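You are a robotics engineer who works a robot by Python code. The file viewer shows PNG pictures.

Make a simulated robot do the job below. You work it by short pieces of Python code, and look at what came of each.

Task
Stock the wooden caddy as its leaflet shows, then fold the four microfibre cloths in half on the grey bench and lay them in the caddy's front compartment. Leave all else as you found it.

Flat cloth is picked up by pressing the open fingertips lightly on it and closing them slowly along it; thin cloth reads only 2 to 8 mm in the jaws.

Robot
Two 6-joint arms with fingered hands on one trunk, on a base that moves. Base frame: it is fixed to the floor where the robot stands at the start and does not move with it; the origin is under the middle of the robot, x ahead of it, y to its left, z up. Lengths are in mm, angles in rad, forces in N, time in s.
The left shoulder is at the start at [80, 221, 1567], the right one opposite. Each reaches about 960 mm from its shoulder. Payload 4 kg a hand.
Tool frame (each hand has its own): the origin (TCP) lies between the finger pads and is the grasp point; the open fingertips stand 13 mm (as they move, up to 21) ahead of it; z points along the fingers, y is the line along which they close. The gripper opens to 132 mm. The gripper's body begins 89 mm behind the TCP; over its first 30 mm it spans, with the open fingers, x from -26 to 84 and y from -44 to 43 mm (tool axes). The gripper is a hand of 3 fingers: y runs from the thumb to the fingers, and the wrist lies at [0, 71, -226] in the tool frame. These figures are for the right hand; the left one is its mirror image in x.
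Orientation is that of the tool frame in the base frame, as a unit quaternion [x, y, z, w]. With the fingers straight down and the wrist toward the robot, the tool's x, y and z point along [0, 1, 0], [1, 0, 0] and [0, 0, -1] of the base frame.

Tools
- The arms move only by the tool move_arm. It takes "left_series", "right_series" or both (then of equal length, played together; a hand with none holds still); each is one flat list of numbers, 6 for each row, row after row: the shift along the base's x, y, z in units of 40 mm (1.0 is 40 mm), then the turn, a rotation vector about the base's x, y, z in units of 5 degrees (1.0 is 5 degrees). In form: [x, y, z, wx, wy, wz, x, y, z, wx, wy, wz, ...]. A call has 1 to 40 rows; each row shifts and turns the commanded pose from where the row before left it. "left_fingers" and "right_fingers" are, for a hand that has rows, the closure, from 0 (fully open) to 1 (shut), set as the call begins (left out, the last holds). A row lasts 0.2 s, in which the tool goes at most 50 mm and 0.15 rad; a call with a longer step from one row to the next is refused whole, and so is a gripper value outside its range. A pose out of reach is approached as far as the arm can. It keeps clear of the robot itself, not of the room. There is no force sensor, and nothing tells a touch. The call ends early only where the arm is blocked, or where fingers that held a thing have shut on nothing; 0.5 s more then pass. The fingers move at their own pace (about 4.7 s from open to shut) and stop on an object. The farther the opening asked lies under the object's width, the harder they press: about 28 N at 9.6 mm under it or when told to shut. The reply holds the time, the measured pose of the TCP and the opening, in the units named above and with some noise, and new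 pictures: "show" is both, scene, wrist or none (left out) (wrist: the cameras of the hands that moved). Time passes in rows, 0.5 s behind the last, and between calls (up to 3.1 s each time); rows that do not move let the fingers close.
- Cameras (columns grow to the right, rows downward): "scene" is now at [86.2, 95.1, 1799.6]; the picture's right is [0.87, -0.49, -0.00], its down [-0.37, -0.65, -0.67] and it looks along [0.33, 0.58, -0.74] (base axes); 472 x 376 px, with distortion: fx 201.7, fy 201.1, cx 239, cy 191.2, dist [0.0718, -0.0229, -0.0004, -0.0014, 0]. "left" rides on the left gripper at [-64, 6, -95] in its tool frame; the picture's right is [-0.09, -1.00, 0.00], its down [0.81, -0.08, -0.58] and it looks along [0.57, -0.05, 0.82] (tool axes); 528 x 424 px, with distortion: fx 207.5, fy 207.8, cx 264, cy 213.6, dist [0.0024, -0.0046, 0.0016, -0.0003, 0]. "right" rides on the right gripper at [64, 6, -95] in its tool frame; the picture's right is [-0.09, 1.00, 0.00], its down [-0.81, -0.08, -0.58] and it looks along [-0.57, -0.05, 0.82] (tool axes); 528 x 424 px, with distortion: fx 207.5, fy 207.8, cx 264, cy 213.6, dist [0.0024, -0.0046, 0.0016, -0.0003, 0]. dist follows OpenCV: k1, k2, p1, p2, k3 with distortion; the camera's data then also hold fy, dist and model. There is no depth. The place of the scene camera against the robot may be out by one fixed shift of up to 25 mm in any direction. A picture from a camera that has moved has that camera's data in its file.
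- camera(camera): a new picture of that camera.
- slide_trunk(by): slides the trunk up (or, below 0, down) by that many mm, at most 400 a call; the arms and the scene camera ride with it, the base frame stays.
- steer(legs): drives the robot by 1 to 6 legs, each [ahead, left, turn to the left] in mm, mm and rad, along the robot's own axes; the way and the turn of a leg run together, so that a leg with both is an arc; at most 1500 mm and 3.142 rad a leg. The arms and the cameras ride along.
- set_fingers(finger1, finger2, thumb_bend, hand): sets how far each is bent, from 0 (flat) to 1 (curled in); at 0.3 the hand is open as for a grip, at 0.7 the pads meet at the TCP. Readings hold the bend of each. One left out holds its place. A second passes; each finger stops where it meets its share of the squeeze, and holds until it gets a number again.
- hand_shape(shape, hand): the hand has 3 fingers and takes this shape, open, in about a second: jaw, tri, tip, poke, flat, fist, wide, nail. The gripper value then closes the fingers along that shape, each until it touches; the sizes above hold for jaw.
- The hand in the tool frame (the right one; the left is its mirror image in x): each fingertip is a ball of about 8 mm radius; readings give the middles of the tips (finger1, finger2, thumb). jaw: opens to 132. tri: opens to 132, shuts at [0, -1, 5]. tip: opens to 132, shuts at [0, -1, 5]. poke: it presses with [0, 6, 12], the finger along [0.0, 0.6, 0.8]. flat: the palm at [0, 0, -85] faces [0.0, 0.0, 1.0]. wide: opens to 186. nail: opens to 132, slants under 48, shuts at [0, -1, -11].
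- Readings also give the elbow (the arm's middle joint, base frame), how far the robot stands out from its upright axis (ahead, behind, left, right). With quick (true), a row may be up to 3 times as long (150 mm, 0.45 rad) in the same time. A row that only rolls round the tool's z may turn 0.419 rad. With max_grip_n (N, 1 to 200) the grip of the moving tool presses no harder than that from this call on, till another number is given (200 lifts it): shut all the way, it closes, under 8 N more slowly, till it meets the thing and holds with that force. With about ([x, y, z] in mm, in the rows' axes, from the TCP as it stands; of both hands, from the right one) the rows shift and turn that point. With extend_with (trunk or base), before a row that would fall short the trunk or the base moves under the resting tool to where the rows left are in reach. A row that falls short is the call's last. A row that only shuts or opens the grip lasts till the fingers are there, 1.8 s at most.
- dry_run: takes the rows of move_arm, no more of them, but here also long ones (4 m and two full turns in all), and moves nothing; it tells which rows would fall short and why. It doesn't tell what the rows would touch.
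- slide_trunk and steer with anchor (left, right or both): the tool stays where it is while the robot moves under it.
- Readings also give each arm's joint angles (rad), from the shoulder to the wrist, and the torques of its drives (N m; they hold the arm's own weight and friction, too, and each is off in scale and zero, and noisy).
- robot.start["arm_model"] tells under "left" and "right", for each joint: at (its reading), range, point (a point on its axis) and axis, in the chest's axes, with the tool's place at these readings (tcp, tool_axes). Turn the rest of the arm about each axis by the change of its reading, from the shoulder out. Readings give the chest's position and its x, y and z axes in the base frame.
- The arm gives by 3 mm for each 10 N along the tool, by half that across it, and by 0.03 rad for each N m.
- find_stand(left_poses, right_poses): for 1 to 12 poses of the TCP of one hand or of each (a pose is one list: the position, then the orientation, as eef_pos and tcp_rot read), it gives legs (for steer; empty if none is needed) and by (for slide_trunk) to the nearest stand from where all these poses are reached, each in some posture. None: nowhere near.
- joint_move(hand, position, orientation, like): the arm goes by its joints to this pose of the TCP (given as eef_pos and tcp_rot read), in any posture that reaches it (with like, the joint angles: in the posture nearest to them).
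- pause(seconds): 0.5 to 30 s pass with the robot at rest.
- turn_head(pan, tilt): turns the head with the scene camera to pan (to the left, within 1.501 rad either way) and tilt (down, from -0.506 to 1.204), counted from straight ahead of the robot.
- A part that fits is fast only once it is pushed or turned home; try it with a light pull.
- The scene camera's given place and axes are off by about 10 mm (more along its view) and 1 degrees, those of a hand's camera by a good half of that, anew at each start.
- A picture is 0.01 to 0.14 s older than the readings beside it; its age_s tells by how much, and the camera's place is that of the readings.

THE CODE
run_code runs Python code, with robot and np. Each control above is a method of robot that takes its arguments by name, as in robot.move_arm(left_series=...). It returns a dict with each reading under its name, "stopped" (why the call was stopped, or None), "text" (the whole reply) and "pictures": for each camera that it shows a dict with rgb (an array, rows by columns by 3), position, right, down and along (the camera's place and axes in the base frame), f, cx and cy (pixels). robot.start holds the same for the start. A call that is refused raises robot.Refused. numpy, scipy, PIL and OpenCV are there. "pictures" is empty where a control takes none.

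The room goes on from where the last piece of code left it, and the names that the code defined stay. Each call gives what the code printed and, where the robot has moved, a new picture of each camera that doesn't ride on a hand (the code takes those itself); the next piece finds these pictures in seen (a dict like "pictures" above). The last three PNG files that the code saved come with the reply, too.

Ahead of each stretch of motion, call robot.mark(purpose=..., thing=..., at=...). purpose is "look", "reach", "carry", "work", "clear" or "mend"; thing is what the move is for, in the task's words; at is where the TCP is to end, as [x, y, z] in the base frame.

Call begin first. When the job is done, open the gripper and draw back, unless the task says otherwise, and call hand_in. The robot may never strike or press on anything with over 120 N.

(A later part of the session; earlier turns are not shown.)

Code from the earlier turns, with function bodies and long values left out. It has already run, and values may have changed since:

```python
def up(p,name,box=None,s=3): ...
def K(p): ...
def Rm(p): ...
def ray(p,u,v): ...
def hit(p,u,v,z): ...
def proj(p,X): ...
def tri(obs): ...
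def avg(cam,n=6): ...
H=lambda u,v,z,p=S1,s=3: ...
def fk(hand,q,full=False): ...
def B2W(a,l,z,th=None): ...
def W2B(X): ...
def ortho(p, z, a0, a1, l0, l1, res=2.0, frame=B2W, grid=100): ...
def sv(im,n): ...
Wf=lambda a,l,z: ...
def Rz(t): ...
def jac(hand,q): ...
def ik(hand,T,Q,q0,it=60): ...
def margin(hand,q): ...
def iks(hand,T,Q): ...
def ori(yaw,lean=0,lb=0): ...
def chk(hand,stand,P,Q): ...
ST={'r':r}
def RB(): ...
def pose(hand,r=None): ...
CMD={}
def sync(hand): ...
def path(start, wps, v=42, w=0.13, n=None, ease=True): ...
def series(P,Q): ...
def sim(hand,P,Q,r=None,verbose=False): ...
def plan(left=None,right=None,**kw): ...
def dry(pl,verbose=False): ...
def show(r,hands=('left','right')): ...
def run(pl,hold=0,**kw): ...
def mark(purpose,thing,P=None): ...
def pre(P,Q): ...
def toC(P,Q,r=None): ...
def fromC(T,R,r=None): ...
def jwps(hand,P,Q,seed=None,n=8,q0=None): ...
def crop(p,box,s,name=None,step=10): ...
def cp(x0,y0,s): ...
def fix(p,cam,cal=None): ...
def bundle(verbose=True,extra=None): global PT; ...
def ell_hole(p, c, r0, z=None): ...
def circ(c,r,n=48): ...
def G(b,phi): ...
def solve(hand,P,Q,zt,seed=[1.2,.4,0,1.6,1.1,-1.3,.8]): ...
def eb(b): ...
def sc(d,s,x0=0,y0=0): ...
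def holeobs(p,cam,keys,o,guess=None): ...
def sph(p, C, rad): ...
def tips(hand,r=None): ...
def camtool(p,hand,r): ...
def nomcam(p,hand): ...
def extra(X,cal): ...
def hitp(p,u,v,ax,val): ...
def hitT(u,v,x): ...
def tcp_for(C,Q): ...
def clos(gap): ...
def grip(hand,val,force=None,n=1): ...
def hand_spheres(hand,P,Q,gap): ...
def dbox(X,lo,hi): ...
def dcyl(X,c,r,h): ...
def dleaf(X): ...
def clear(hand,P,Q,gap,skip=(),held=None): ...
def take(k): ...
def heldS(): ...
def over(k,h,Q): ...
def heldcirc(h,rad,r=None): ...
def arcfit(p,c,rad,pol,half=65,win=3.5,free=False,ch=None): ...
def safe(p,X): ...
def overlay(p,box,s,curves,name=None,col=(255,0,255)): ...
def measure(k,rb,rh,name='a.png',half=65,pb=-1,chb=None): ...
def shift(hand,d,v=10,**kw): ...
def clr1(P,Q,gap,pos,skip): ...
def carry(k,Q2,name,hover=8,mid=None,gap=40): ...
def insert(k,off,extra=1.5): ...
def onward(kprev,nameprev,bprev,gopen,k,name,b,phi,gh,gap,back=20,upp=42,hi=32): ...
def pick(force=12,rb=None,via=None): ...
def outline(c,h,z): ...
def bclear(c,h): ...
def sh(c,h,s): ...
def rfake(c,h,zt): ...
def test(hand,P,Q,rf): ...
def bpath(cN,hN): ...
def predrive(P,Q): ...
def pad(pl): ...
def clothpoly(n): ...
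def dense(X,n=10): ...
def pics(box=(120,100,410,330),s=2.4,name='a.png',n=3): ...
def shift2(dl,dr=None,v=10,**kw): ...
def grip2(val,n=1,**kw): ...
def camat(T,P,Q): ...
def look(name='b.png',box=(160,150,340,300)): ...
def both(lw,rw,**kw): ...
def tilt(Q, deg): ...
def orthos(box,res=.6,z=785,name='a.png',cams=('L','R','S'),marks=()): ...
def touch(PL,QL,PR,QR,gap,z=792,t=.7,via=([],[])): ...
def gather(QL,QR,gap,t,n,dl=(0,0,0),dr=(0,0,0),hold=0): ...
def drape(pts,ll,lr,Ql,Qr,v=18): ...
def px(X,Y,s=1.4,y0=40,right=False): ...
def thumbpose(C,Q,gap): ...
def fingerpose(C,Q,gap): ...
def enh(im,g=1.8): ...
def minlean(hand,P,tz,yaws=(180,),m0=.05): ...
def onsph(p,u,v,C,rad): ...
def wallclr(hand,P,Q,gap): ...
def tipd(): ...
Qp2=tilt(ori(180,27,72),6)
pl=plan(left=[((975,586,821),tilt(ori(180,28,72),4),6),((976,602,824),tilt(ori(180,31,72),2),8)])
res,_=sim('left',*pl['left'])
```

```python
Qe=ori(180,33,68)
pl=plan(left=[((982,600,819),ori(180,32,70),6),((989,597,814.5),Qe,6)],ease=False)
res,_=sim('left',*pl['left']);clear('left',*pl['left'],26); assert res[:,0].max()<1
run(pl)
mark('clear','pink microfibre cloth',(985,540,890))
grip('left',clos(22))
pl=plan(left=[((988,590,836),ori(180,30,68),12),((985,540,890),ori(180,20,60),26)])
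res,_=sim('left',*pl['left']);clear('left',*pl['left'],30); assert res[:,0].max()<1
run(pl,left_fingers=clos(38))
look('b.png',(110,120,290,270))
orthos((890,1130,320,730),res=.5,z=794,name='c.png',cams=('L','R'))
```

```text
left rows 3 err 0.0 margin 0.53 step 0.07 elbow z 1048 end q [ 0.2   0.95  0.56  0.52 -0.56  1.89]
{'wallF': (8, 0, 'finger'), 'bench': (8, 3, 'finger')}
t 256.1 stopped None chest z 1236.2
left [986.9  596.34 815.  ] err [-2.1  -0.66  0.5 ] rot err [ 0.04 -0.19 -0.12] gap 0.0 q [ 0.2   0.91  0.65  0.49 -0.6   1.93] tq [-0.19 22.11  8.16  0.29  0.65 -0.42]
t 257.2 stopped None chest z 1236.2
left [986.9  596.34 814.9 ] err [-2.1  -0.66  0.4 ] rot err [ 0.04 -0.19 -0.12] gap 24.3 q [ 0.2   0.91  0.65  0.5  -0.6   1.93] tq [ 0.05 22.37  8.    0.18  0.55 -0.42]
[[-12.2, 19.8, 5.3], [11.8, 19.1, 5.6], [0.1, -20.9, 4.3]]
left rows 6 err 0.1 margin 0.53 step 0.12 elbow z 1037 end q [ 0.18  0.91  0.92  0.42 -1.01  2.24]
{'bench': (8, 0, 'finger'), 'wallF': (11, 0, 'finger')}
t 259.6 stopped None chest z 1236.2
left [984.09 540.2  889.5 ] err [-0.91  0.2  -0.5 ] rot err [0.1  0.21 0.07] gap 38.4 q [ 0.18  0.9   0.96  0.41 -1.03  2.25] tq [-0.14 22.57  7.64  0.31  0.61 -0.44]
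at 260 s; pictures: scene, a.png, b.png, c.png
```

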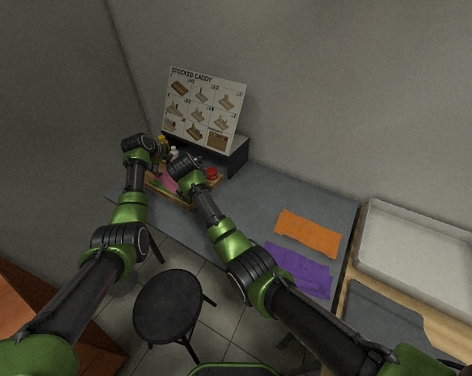

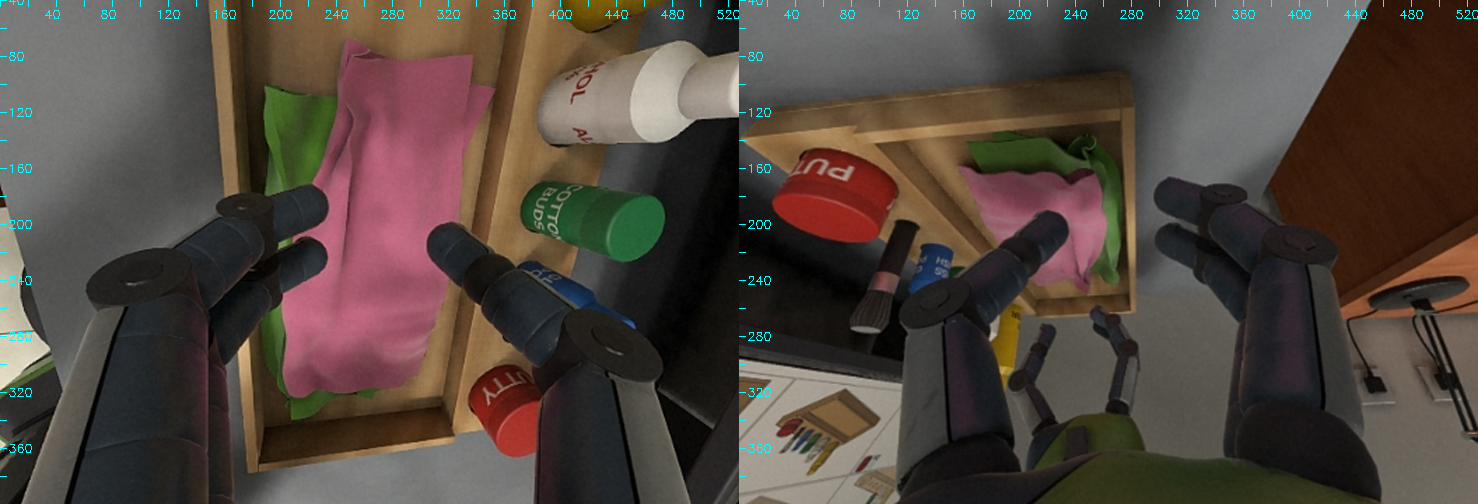

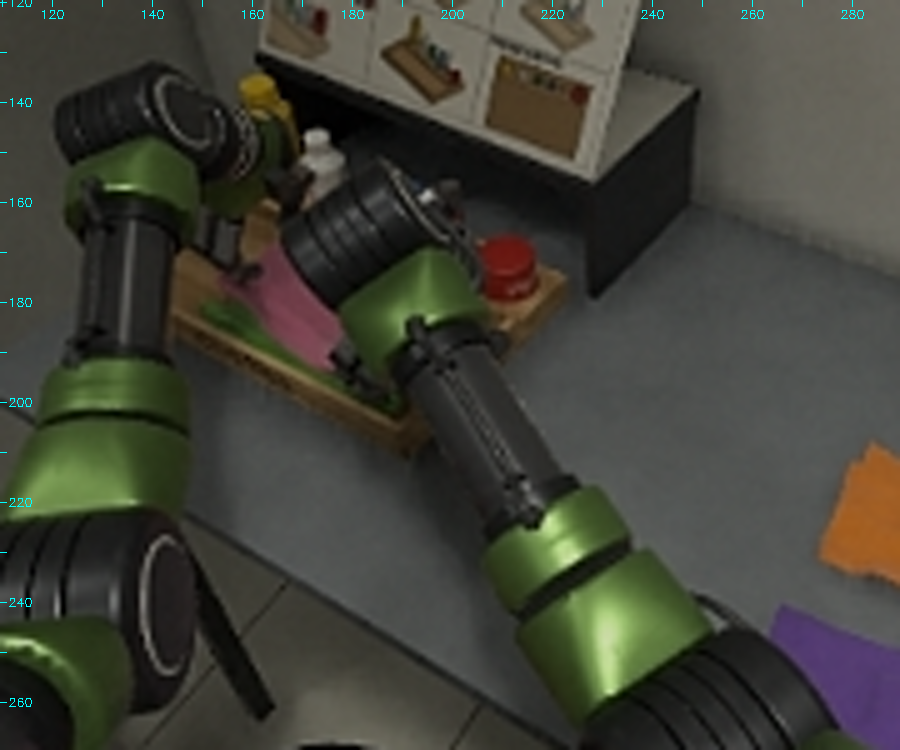

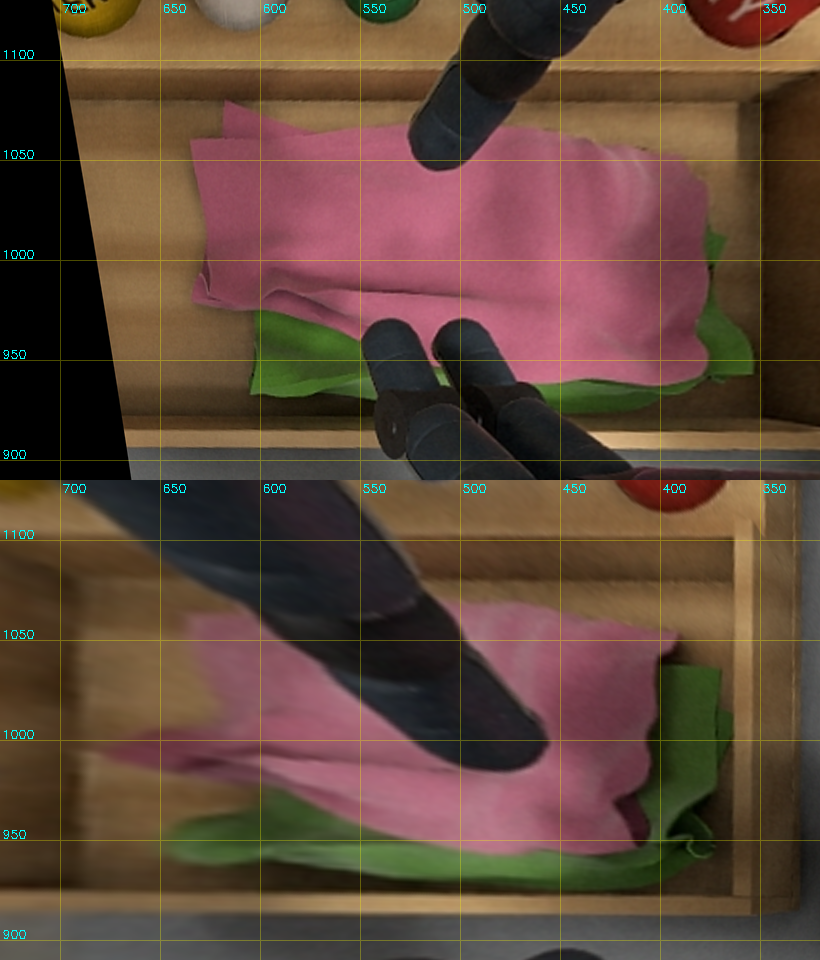

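```python
for tz in(1236,1262):
    rf=dict(ST['r']); c=np.array(rf['chest position'],float); c[2]=tz; rf['chest position']=c
    print(tz)
    for h,P,y in[('left',(1020,-38,794),160),('left',(1060,-38,794),160),('left',(1060,-38,794),165),('left',(1070,-38,940),160),('right',(1025,-220,794),180),('right',(1050,-220,794),180),('right',(1025,-220,794),170),
               ('left',(845,-60,794),165),('left',(845,-60,794),160),('left',(880,-60,930),160),('right',(880,-232,794),180),('right',(880,-232,794),188),('right',(900,-232,900),185),('right',(920,-200,945),180)]:
        print(P,y,test(h,P,ori(y),rf))
```

```text
1236
(1020, -38, 794) 160 l e0 m0.12 [-0.63  0.59  1.31  0.17 -1.22  2.88] el[619.  18. 946.]
(1060, -38, 794) 160 l e0 m0.14 [-0.63  0.72  1.09  0.18 -1.13  2.86] el[653.  16. 978.]
(1060, -38, 794) 165 l e0 m0.04 [-0.64  0.71  1.09  0.12 -1.12  2.96] el[652.  14. 977.]
(1070, -38, 940) 160 l e0 m0.09 [-0.63  0.88  1.23  0.17 -1.42  2.91] el[ 691.   14. 1025.]
(1025, -220, 794) 180 r e0 m0.13 [ 0.21  0.06  2.09 -0.21 -1.48 -2.87] el[ 664. -319.  864.]
(1050, -220, 794) 180 r e0 m0.12 [ 0.23  0.12  2.02 -0.2  -1.46 -2.88] el[ 685. -313.  868.]
(1025, -220, 794) 170 r e0 m0.30 [ 0.18  0.08  2.07 -0.33 -1.52 -2.7 ] el[ 667. -315.  865.]
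(845, -60, 794) 165 l e20 m0.00 [-0.74  0.16  1.97  0.04 -1.43  3.  ] el[473.  21. 871.]
(845, -60, 794) 160 l e0 m0.00 [-0.73  0.16  1.97  0.1  -1.44  3.  ] el[473.  23. 871.]
(880, -60, 930) 160 l e6 m0.00 [-0.71  0.45  2.01  0.11 -1.77  3.  ] el[572.   7. 914.]
(880, -232, 794) 180 r e0 m0.11 [ 0.06 -0.31  2.45 -0.3  -1.5  -2.74] el[ 536. -375.  868.]
(880, -232, 794) 188 r e0 m0.11 [ 0.1  -0.32  2.46 -0.19 -1.46 -2.89] el[ 531. -374.  868.]
(900, -232, 900) 185 r e10 m0.00 [ 0.12 -0.03  2.57 -0.22 -1.89 -2.95] el[ 630. -328.  860.]
(920, -200, 945) 180 r e17 m0.00 [ 0.02  0.18  2.54 -0.37 -2.01 -2.91] el[ 698. -286.  874.]
1262
(1020, -38, 794) 160 l e0 m0.13 [-0.63  0.58  1.25  0.18 -1.15  2.87] el[615.  18. 968.]
(1060, -38, 794) 160 l e0 m0.16 [-0.63  0.71  1.03  0.19 -1.06  2.85] el[ 651.   17. 1002.]
(1060, -38, 794) 165 l e0 m0.05 [-0.64  0.7   1.03  0.12 -1.05  2.95] el[ 650.   14. 1000.]
(1070, -38, 940) 160 l e0 m0.10 [-0.63  0.85  1.21  0.17 -1.37  2.9 ] el[ 684.   14. 1041.]
(1025, -220, 794) 180 r e0 m0.15 [ 0.21  0.03  2.04 -0.21 -1.4  -2.85] el[ 653. -322.  888.]
(1050, -220, 794) 180 r e0 m0.14 [ 0.23  0.09  1.97 -0.2  -1.39 -2.87] el[ 675. -317.  892.]
(1025, -220, 794) 170 r e0 m0.33 [ 0.18  0.05  2.03 -0.33 -1.45 -2.68] el[ 657. -319.  889.]
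(845, -60, 794) 165 l e19 m0.00 [-0.74  0.13  1.93  0.04 -1.36  3.  ] el[463.  23. 895.]
(845, -60, 794) 160 l e0 m0.01 [-0.73  0.13  1.92  0.1  -1.36  3.  ] el[463.  24. 895.]
(880, -60, 930) 160 l e4 m0.00 [-0.71  0.4   2.    0.11 -1.7   3.  ] el[557.   9. 931.]
(880, -232, 794) 180 r e0 m0.17 [ 0.06 -0.35  2.39 -0.31 -1.42 -2.71] el[ 525. -381.  897.]
(880, -232, 794) 188 r e0 m0.13 [ 0.1  -0.36  2.4  -0.2  -1.37 -2.87] el[ 519. -379.  898.]
(900, -232, 900) 185 r e0 m0.01 [ 0.12 -0.1   2.56 -0.22 -1.78 -2.93] el[ 605. -339.  885.]
(920, -200, 945) 180 r e0 m0.04 [ 0.02  0.11  2.52 -0.35 -1.97 -2.87] el[ 673. -300.  893.]
at 260 s; pictures: none, as the robot has not moved
```

```python
mark('reach','orange microfibre cloth',(1025,-38,794))
r=robot.slide_trunk(by=24);ST['r']=r;sync('left');sync('right');print(r['chest position'],CMD['left'][0],CMD['right'][0])
lw=[((995,400,915),ori(176,8,60),44),((1015,60,880),ori(163),44),((1024,-30,850),ori(160),30),((1025,-36,834),ori(160),16)]
rw=[((960,205,920),ori(180,10,88),44),((1015,-125,880),ori(179),44),((1027,-214,850),ori(178),30),((1028,-220,834),ori(178),16)]
pl=both(lw,rw)
for h in pl: clear(h,*pl[h],38)
d=np.linalg.norm(pl['left'][0]-pl['right'][0],axis=1);print(d.round())
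```

```text
[464.8, -0.2, 1259.9] [984.61 540.63 913.4 ] [929.61 339.59 923.8 ]
left rows 17 err 0.1 margin 0.11 step 0.09 elbow z 975 end q [-0.63  0.62  1.31  0.17 -1.25  2.89]
right rows 17 err 0.1 margin 0.15 step 0.12 elbow z 890 end q [ 0.21  0.09  2.11 -0.23 -1.53 -2.85]
{}
{'wood': (28, 17, 'arm')}
[209. 207. 204. 201. 199. 197. 195. 193. 191. 190. 188. 187. 186. 186. 185. 184. 184. 184.]
at 261 s; pictures: scene
```

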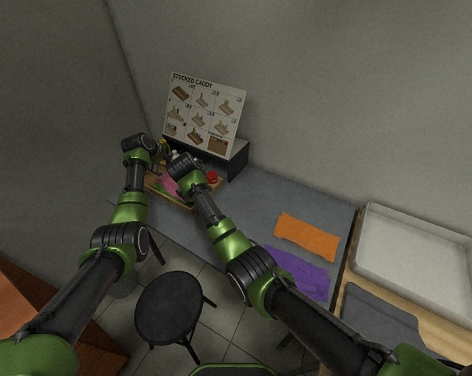

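```python
run(pl,left_fingers=clos(32),right_fingers=clos(36))
look('b.png',(110,120,290,270))
orthos((980,1170,-290,30),res=.4,z=786,name='c.png',cams=('L','R'))
```

```text
t 265.2 stopped None chest z 1259.8
left [1024.6   -36.43  834.1 ] err [-0.4  -0.43  0.1 ] rot err [-0.17 -0.2   0.07] gap 31.8 q [-0.63  0.61  1.33  0.17 -1.25  2.89] tq [ 0.5  17.71  7.93  0.24  0.3  -0.34]
right [1027.67 -220.52  834.9 ] err [-0.33 -0.52  0.9 ] rot err [ 0.03 -0.26  0.11] gap 37.4 q [ 0.21  0.09  2.12 -0.23 -1.53 -2.85] tq [-1.99 13.13  2.97 -0.07  0.45 -0.04]
at 265 s; pictures: scene, a.png, b.png, c.png
```

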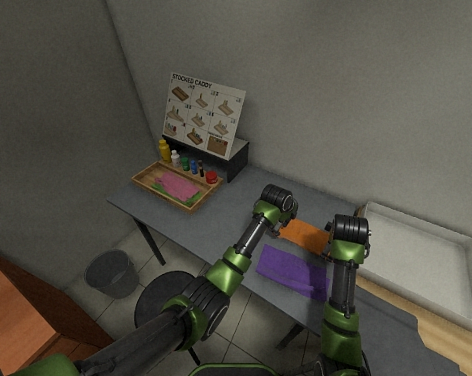

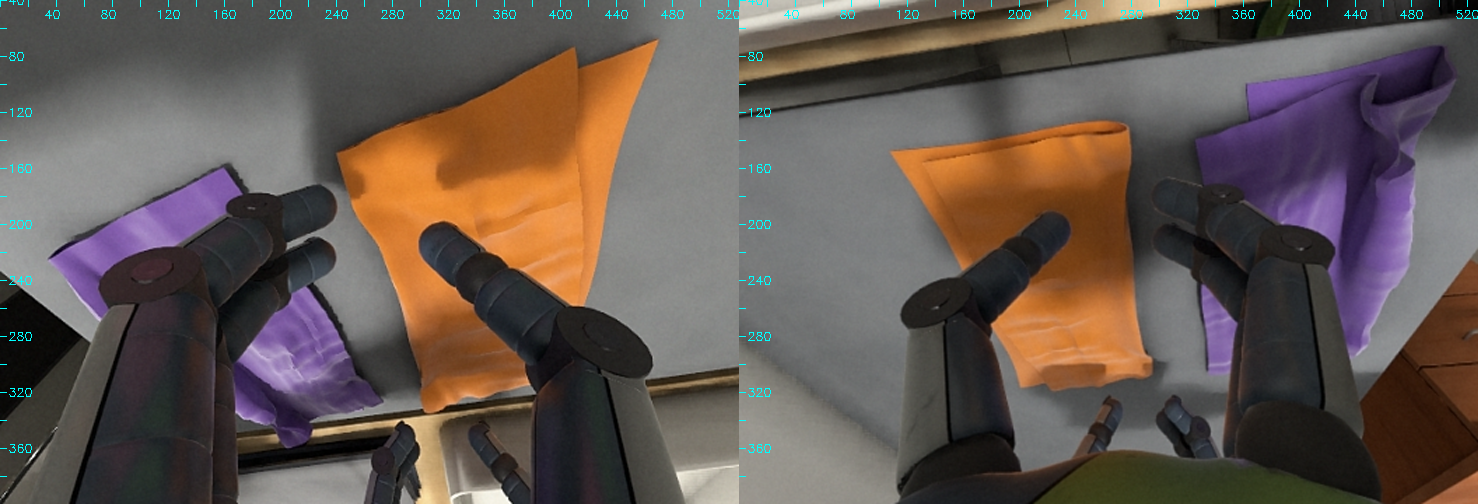

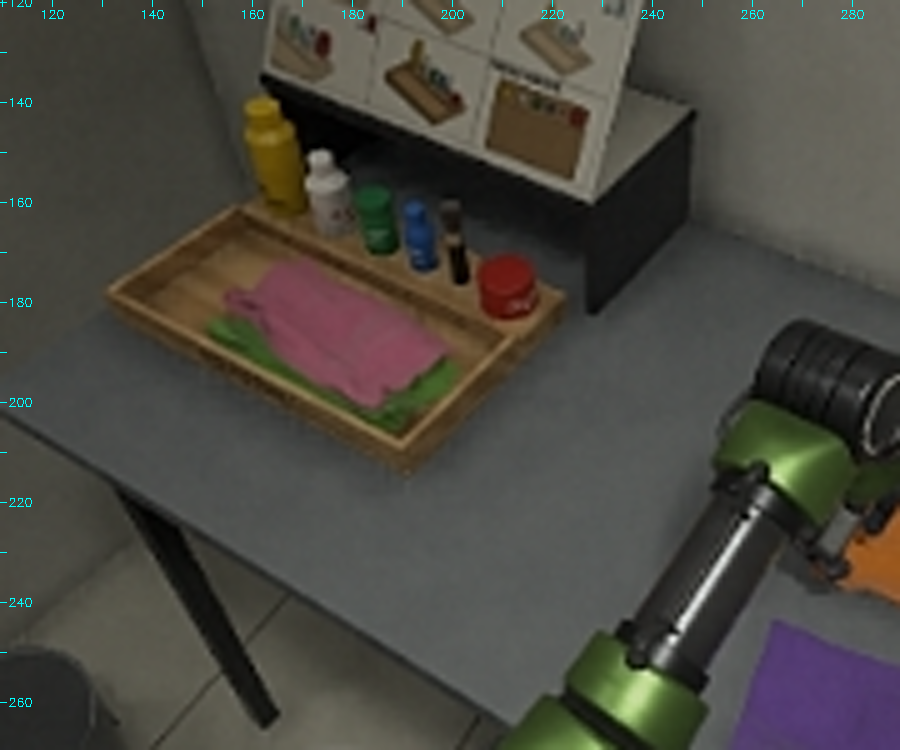

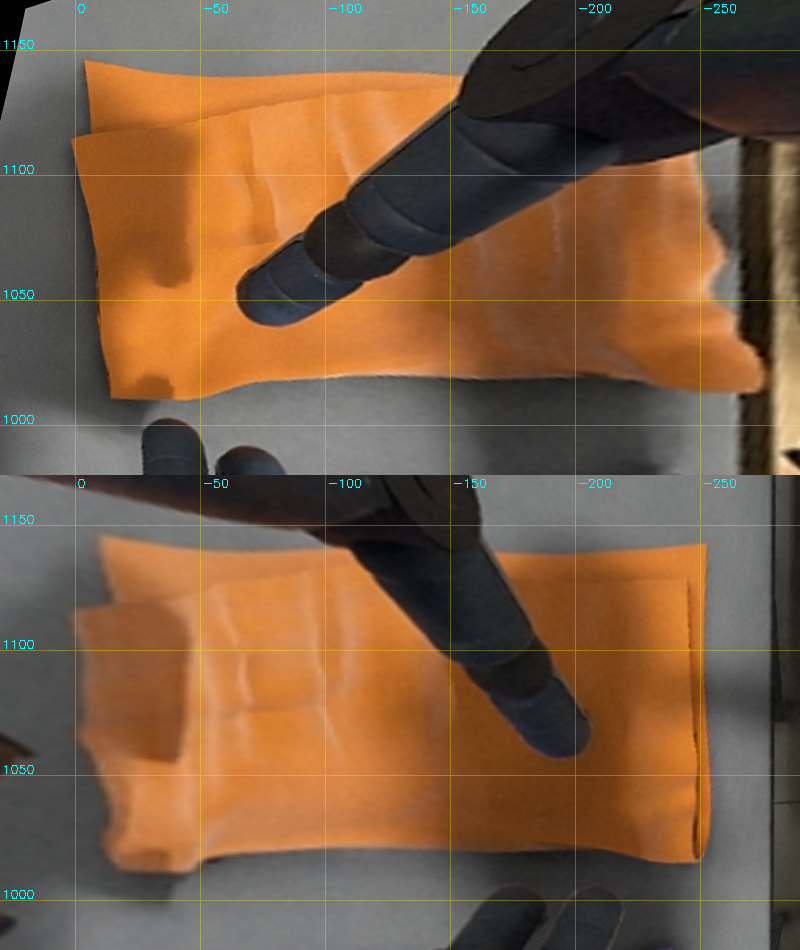

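```python
Ql=tilt(ori(160),1.0);Qr=tilt(ori(178),.9)
PL=np.array([1009,-36,793.8]);PR=np.array([1024.5,-220,793.8])
pl=both([(PL+[1,0,14],Ql,14),(PL,Ql,6)],[(PR+[0,0,14],Qr,14),(PR,Qr,6)])
run(pl,left_fingers=clos(36),right_fingers=clos(30),max_grip_n=200)
print(tips('left').round(1),tips('right').round(1))
mark('work','orange microfibre cloth',PL+[22,0,0])
shift2([22,0,0],[5,0,0],v=6)
print(tips('left').round(1),tips('right').round(1))
pics(box=(100,40,500,330),s=1.8)
orthos((980,1170,-290,30),res=.4,z=785,name='c.png',cams=('L','R'))
```

```text
left rows 6 err 0.1 margin 0.12 step 0.02 elbow z 962 end q [-0.63  0.56  1.3   0.18 -1.19  2.87]
right rows 6 err 0.1 margin 0.16 step 0.03 elbow z 887 end q [ 0.2   0.05  2.03 -0.24 -1.44 -2.82]
t 266.9 stopped None chest z 1259.9
left [1008.78  -37.19  795.4 ] err [-0.22 -1.19  1.6 ] rot err [-0.06 -0.44  0.07] gap 35.8 q [-0.64  0.55  1.32  0.17 -1.2   2.88] tq [ 0.29 15.27  5.94 -0.14 -0.04 -0.38]
right [1024.22 -220.43  795.1 ] err [-0.28 -0.43  1.3 ] rot err [ 0.17 -0.36  0.11] gap 28.6 q [ 0.21  0.04  2.05 -0.23 -1.43 -2.82] tq [-0.84 12.41  2.74 -0.04  0.39 -0.02]
[[ 988.7  -16.6  791.2]
 [ 980.   -39.3  789.5]
 [1034.1  -46.7  790.4]] [[1000.8 -231.7  790.5]
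 [1002.2 -207.4  789.8]
 [1047.8 -221.7  790.9]]
t 268.9 stopped None chest z 1259.9
left [1030.03  -36.72  795.6 ] err [-0.97 -0.72  1.8 ] rot err [-0.06 -0.44  0.07] gap 36.2 q [-0.63  0.61  1.21  0.17 -1.15  2.87] tq [ 0.01 16.    6.42  0.09  0.51 -0.35]
right [1028.44 -219.76  794.8 ] err [-1.06  0.24  1.  ] rot err [ 0.11 -0.27  0.11] gap 29.3 q [ 0.21  0.05  2.03 -0.23 -1.43 -2.82] tq [-0.7  14.08  2.02  0.05  0.63 -0.05]
[[1010.   -16.2  791.4]
 [1001.2  -38.8  789.7]
 [1056.3  -45.5  791.2]] [[1005.  -231.   790.2]
 [1006.4 -206.7  789.5]
 [1052.  -221.   790.5]]
at 269 s; pictures: scene, a.png, c.png
```

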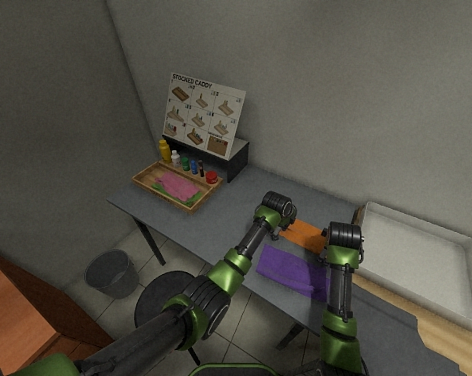

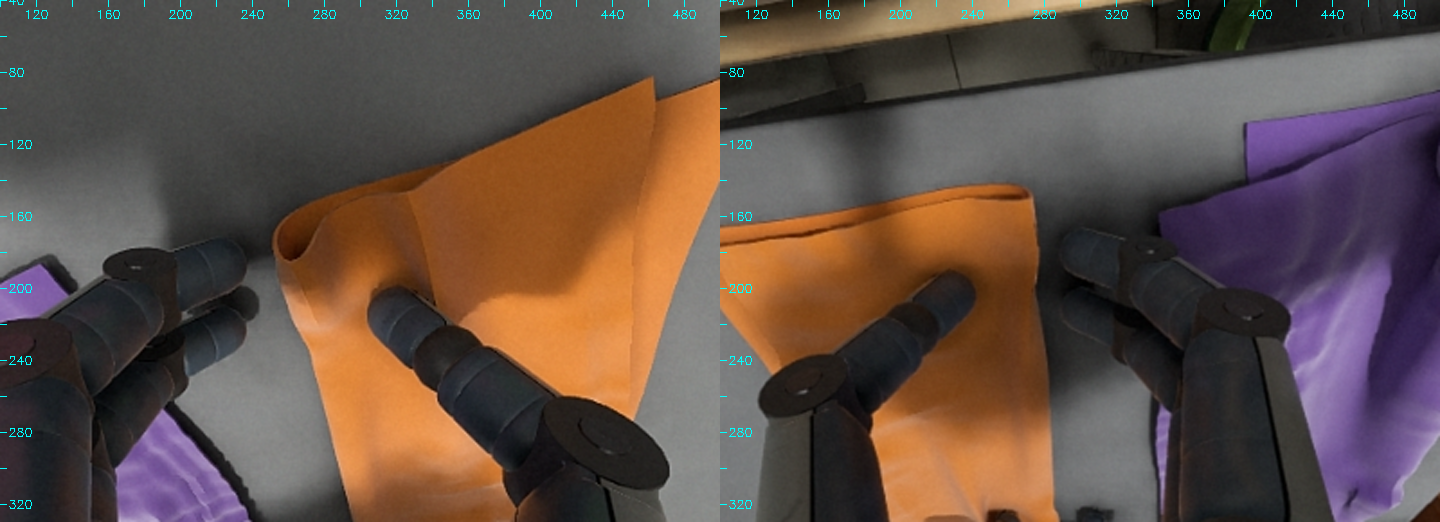

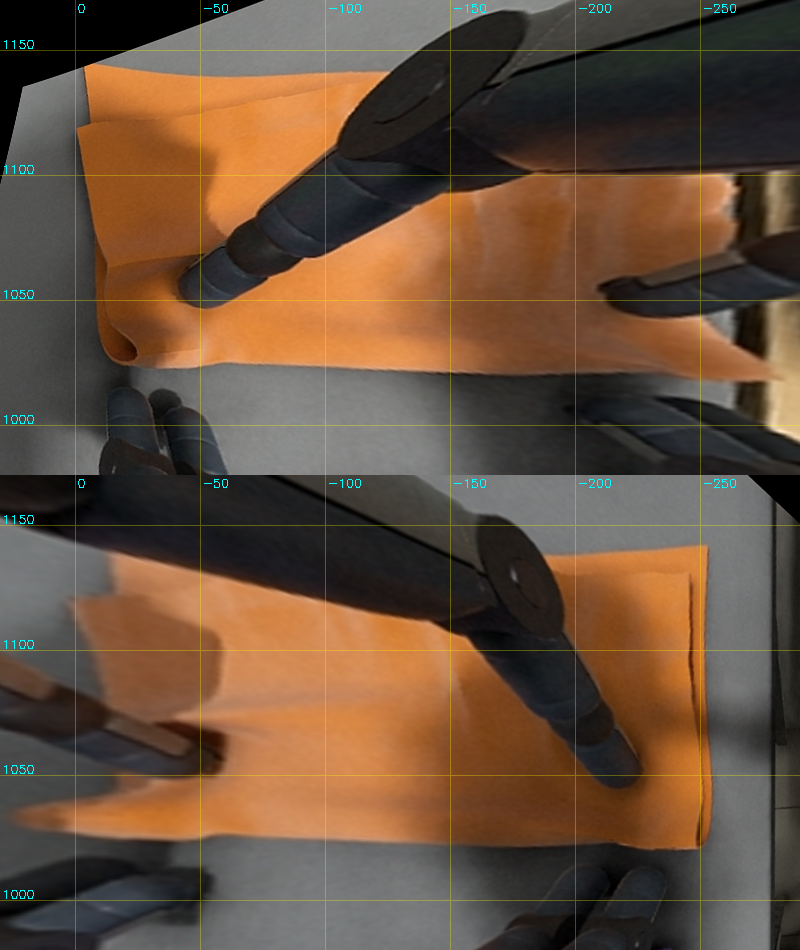

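```python
pl=plan(left=[(CMD['left'][0]+[15,-5,0],CMD['left'][1],2.7)],right=[(CMD['right'][0]+[12,0,0],CMD['right'][1],2.1)],ease=False)
print(len(pl['left'][0]))
run(pl,hold=3,left_fingers=1.0,right_fingers=1.0,max_grip_n=200)
tipd();print(tips('left').round(1),tips('right').round(1))
pics()
```

```text
7
t 271.2 stopped None chest z 1259.8
left [1045.09  -41.96  795.7 ] err [-0.91 -0.96  1.9 ] rot err [ 0.   -0.29  0.07] gap 0.0 q [-0.64  0.67  1.11  0.17 -1.11  2.87] tq [ 0.8  16.78  6.3  -0.23  0.28 -0.43]
right [1040.5 -220.1  795.4] err [-1.  -0.1  1.6] rot err [ 0.21 -0.21  0.11] gap 0.0 q [ 0.22  0.08  2.   -0.22 -1.43 -2.83] tq [-0.24 12.86  2.4  -0.28  0.78 -0.09]
left [[-12.5, 2.7, 5.6], [11.7, 3.5, 5.3], [0.7, -8.1, 4.4]] [17.1 16. ]
right [[12.3, 5.3, 5.6], [-11.8, 5.1, 5.0], [0.4, -4.3, 3.0]] [15.5 15.5]
[[1046.7  -29.3  790.2]
 [1037.8  -51.7  790.4]
 [1052.4  -45.4  791.2]] [[1034.7 -232.2  789.8]
 [1035.7 -208.1  790.5]
 [1044.8 -220.6  792.3]]
at 271 s; pictures: scene, a.png
```

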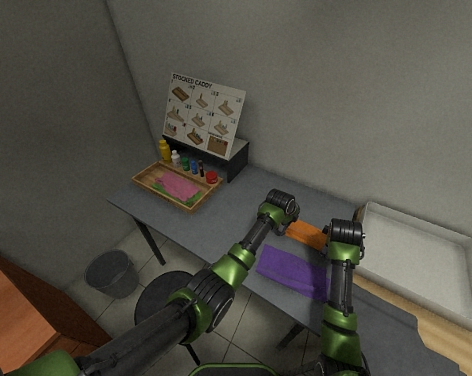

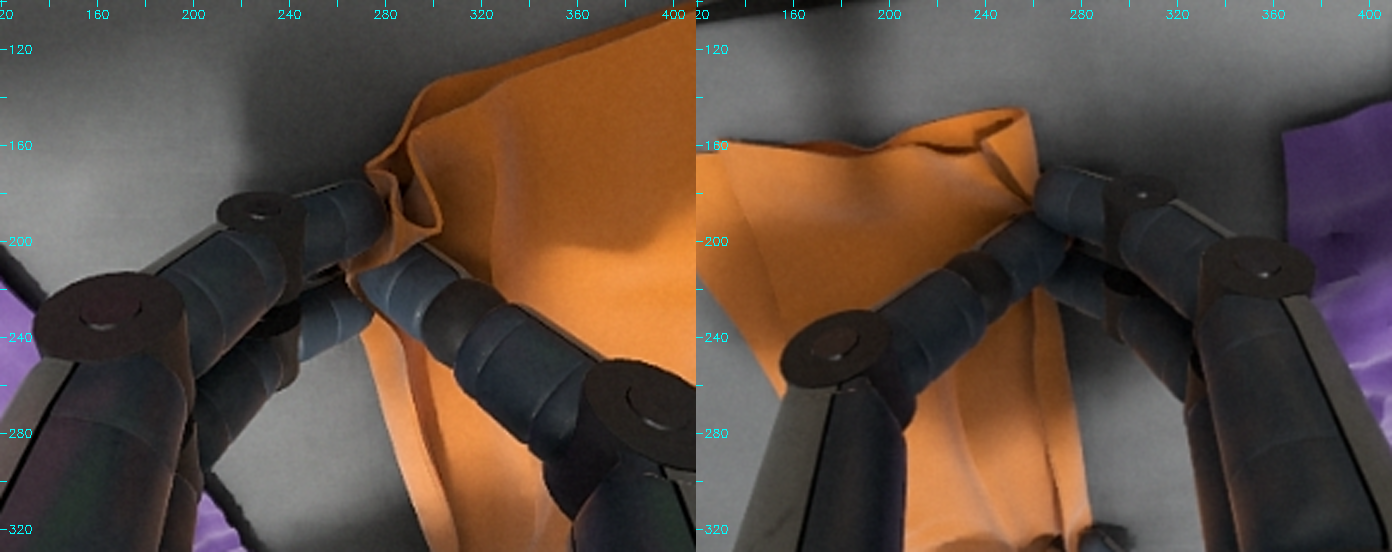

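```python
Ql=ori(160);Qr=ori(178)
pl=both([((1048,-43,812),Ql,7),((1058,-46,850),Ql,10)],[((1044,-219,812),Qr,7),((1055,-218,850),Qr,10)])
mark('carry','orange microfibre cloth',(972,575,832))
run(pl); tipd()
pics(box=(120,60,410,360),s=2.4)
```

```text
left rows 8 err 0.1 margin 0.12 step 0.03 elbow z 991 end q [-0.63  0.73  1.15  0.17 -1.21  2.88]
right rows 8 err 0.1 margin 0.14 step 0.03 elbow z 890 end q [ 0.22  0.18  2.04 -0.23 -1.56 -2.86]
t 273.5 stopped None chest z 1259.8
left [1057.16  -47.31  850.5 ] err [-0.84 -1.31  0.5 ] rot err [-0.15  0.06  0.07] gap 0.0 q [-0.64  0.72  1.18  0.17 -1.22  2.9 ] tq [-0.03 20.13  7.93  0.19  0.43 -0.33]
right [1054.8  -217.81  849.9 ] err [-0.2   0.19 -0.1 ] rot err [0.   0.   0.11] gap 0.0 q [ 0.22  0.17  2.06 -0.22 -1.56 -2.87] tq [-1.15 16.17  2.86 -0.12  0.36 -0.09]
left [[-12.5, 2.7, 5.6], [11.7, 3.5, 5.3], [0.7, -8.1, 4.4]] [17.1 16. ]
right [[12.3, 5.3, 5.6], [-11.5, 4.5, 4.8], [0.4, -4.3, 3.0]] [15.5 14.9]
at 273 s; pictures: scene, a.png
```

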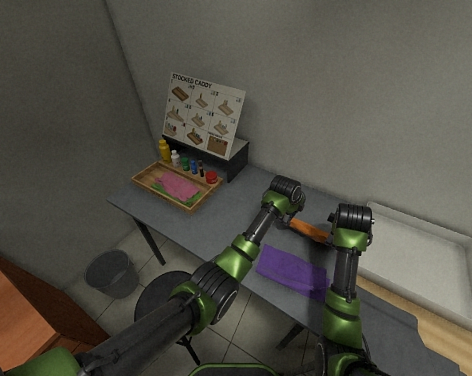

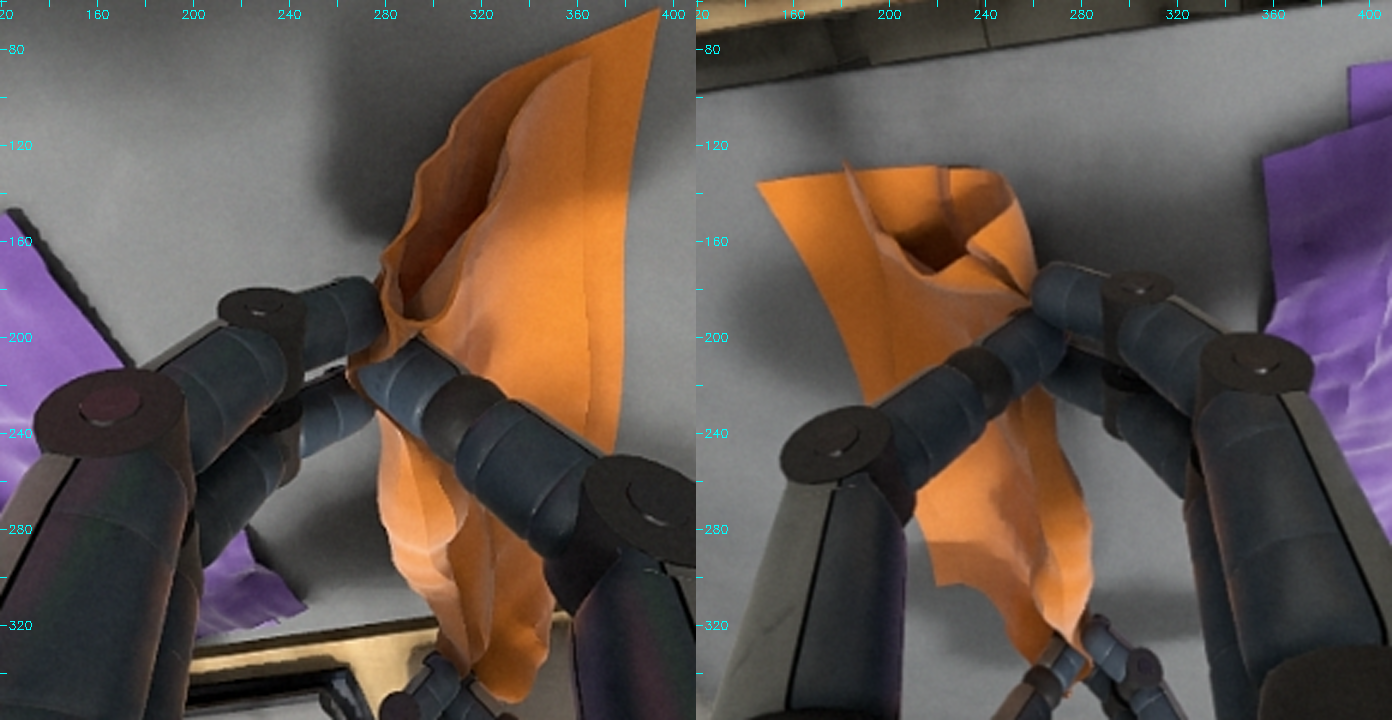

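```python
ST['L']=avg('left',6);ST['R']=avg('right',6)
L=fix(ST['L'],'left');R=fix(ST['R'],'right')
print('bottom L',W2B(hit(L,393,63,784)).round(),'top L',[W2B(hit(L,364,84,z)).round() for z in(786,795)])
print('bottom R',W2B(hit(R,145,135,784)).round(),'top R',[W2B(hit(R,182,127,z)).round() for z in(786,795)])
sv(np.hstack([enh(crop(ST['L'],(255,50,415,230),4.6),1.6),enh(crop(ST['R'],(130,90,290,270),4.6),1.6)]),'a.png')
orthos((1000,1170,-290,30),res=.4,z=785,name='c.png',cams=('L','R'))
```

```text
bottom L [1146.   -4.  784.] top L [array([1129.,  -10.,  786.]), array([1125.,   -9.,  795.])]
bottom R [1147. -252.  784.] top R [array([1115., -254.,  786.]), array([1111., -256.,  795.])]
at 273 s; pictures: a.png, c.png
```

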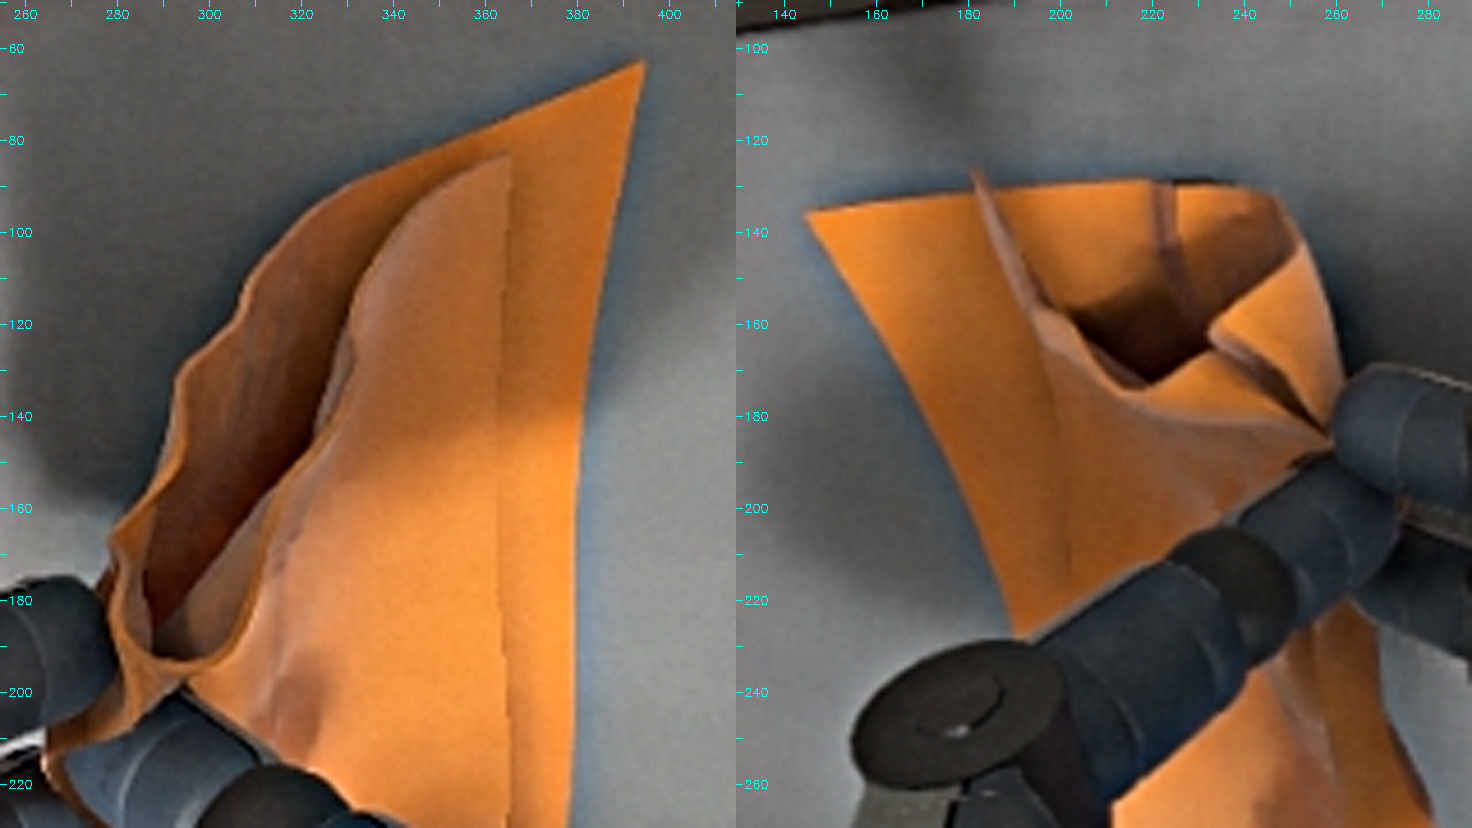

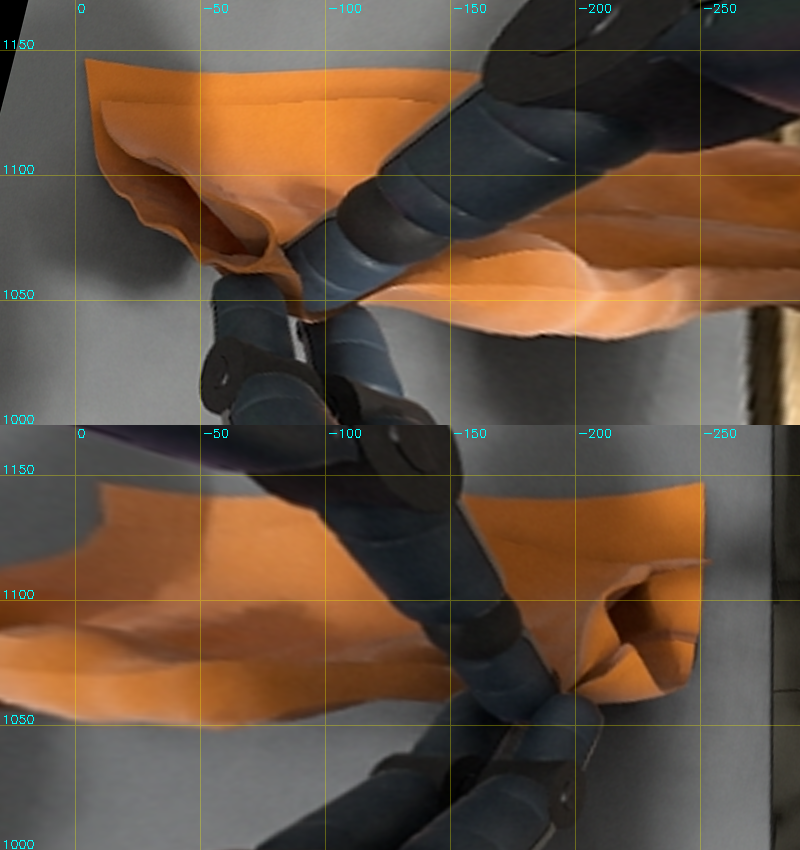

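```python
lw=[((1078,-47,905),ori(160),13),((1080,-20,950),ori(162),18),((1065,60,972),ori(165,2,48),26)]
rw=[((1076,-217,905),ori(178),13),((1078,-190,950),ori(178,1,72),18),((1063,-110,972),ori(179,4,72),26)]
pl=both(lw,rw)
for h in pl: clear(h,*pl[h],4)
d=np.linalg.norm(pl['left'][0]-pl['right'][0],axis=1);print(d.round())
run(pl); tipd()
look('b.png',(220,160,380,290))
```

```text
left rows 12 err 0.2 margin 0.09 step 0.04 elbow z 1005 end q [-0.48  0.85  1.31  0.19 -1.46  2.86]
right rows 12 err 0.2 margin 0.10 step 0.06 elbow z 897 end q [ 0.02  0.48  2.03 -0.31 -1.83 -2.77]
{}
{}
[172. 172. 171. 171. 170. 170. 170. 170. 170. 170. 170. 170. 170.]
t 276.4 stopped None chest z 1259.8
left [1063.81   59.05  972.2 ] err [-1.19 -0.95  0.2 ] rot err [-0.22 -0.21 -0.22] gap 0.0 q [-0.49  0.84  1.33  0.19 -1.47  2.86] tq [ 0.23 21.48  6.9   0.05  0.41 -0.38]
right [1062.99 -110.15  972.3 ] err [-0.01 -0.15  0.3 ] rot err [ 0.02 -0.25 -0.13] gap 0.0 q [ 0.02  0.47  2.05 -0.31 -1.83 -2.77] tq [-1.66 21.22  1.35  0.04  0.56 -0.03]
left [[-12.5, 2.7, 5.6], [11.7, 3.5, 5.3], [0.7, -8.1, 4.4]] [17.1 16. ]
right [[12.3, 5.3, 5.6], [-11.5, 4.5, 4.8], [0.4, -4.3, 3.0]] [15.5 14.9]
at 277 s; pictures: scene, a.png, b.png
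```

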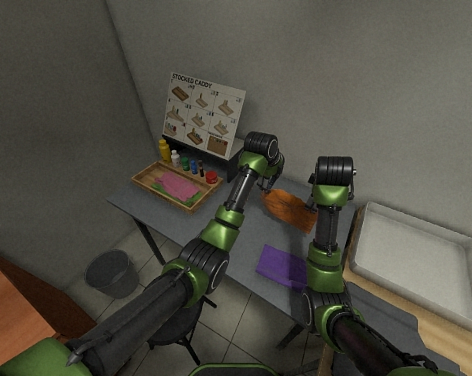

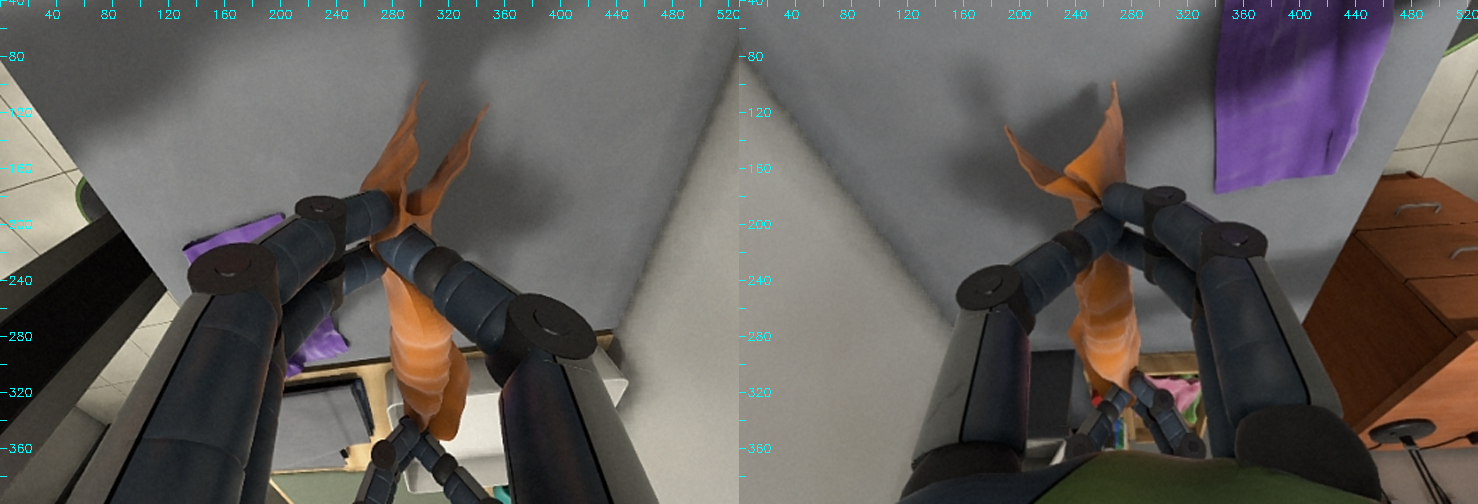

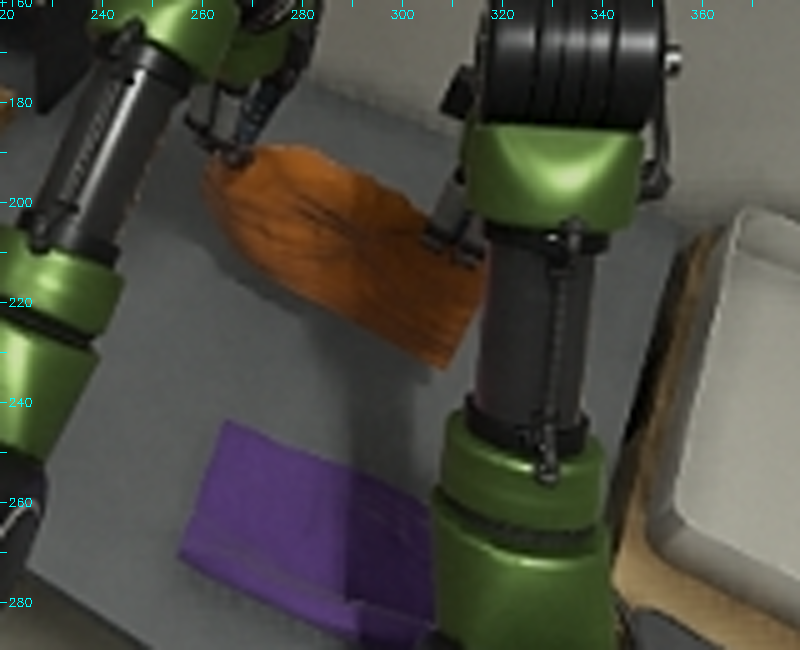

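```python
L=fix(ST['L'],'left');R=fix(ST['R'],'right');S=fix(ST['S'],'scene')
X,res=tri([(R,268,98),(S,308.7,233.5)]);print('BR',W2B(X).round(),res)
print('TR',[onsph(R,190,131,(1063,-110,967),r) for r in(80,95)])
print('BL',[onsph(L,302,98,(1066,57,967),r) for r in(110,125)]);print('TL',[onsph(L,349,114,(1066,57,967),r) for r in(90,105)])
for P in[(1045,398,970),(1050,398,945),(1048,398,900),(1040,398,880),(990,398,830)]: print(P,minlean('right',P,1260,m0=.1))
for P in[(1050,566,970),(1052,566,900),(990,566,830)]: print(P,minlean('left',P,1260,m0=.1))
```

```text
BR [1058. -141.  831.] [1.44 1.44]
TR [array([1117., -140.,  916.]), array([1124., -135.,  898.])]
BL [array([1101.,   99.,  871.]), array([1104.,   97.,  855.])]
TL [array([1126.,   87.,  907.]), array([1132.,   83.,  890.])]
(1045, 398, 970) (33, 75, 180, array([-0.54,  1.21,  0.42, -0.68, -0.87, -1.62]), array([ 780.,  -20., 1164.]))
(1050, 398, 945) (36, 75, 180, array([-0.53,  1.16,  0.44, -0.71, -0.79, -1.55]), array([ 780.,  -27., 1144.]))
(1048, 398, 900) (39, 75, 180, array([-0.53,  1.13,  0.34, -0.83, -0.66, -1.37]), array([ 779.,  -30., 1135.]))
(1040, 398, 880) (42, 75, 180, array([-0.53,  1.04,  0.44, -0.87, -0.64, -1.31]), array([ 771.,  -40., 1104.]))
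(990, 398, 830) (39, 75, 180, array([-0.6 ,  0.99,  0.42, -0.94, -0.68, -1.21]), array([ 746.,  -37., 1086.]))
(1050, 566, 970) (24, 45, 180, array([ 0.18,  1.25,  0.37,  0.63, -0.75,  2.04]), array([ 658.,  279., 1177.]))
(1052, 566, 900) (30, 45, 180, array([ 0.17,  1.14,  0.34,  0.83, -0.57,  1.78]), array([ 651.,  271., 1138.]))
(990, 566, 830) (21, 45, 180, array([ 0.24,  1.04,  0.41,  0.77, -0.7 ,  1.86]), array([ 625.,  277., 1102.]))
at 277 s; pictures: none, as the robot has not moved
```

```python
QLh=ori(180,30,48);QRh=ori(180,38,72)
lw=[((1030,260,976),ori(174,9,48),38),((1022,460,976),ori(180,21,48),38),((1040,550,968),QLh,26)]
rw=[((1029,92,976),ori(180,13,72),38),((1024,293,976),ori(180,29,72),38),((1048,384,968),QRh,26)]
pl=both(lw,rw)
for h in pl: clear(h,*pl[h],4)
d=np.linalg.norm(pl['left'][0]-pl['right'][0],axis=1);print(d.round())
run(pl); tipd()
look('b.png',(110,120,290,270))
```

```text
left rows 16 err 0.1 margin 0.14 step 0.10 elbow z 1021 end q [ 0.16  0.99  0.84  0.52 -0.84  2.15]
right rows 16 err 0.0 margin 0.18 step 0.14 elbow z 943 end q [-0.53  1.02  0.76 -0.66 -0.91 -1.66]
{}
{}
[170. 170. 169. 169. 168. 168. 168. 167. 167. 166. 166. 165. 166. 166. 166. 166. 166.]
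t 281.9 stopped None chest z 1259.8
left [1039.43  548.86  968.2 ] err [-0.57 -1.14  0.2 ] rot err [-0.16 -0.05 -0.22] gap 0.0 q [ 0.15  0.97  0.9   0.5  -0.86  2.17] tq [-0.15 22.78  8.42  0.21  0.61 -0.4 ]
right [1048.16  383.8   968.3 ] err [ 0.16 -0.2   0.3 ] rot err [ 0.02 -0.01  0.07] gap 0.0 q [-0.53  0.99  0.83 -0.64 -0.93 -1.69] tq [-0.77 32.57  4.25 -0.2   0.56  0.12]
left [[-12.5, 2.7, 5.6], [12.1, 1.9, 5.4], [0.7, -8.1, 4.4]] [17.1 15.2]
right [[12.3, 5.3, 5.6], [-11.5, 4.5, 4.8], [-0.5, -2.6, 2.2]] [15.4 13.3]
at 282 s; pictures: scene, a.png, b.png
```

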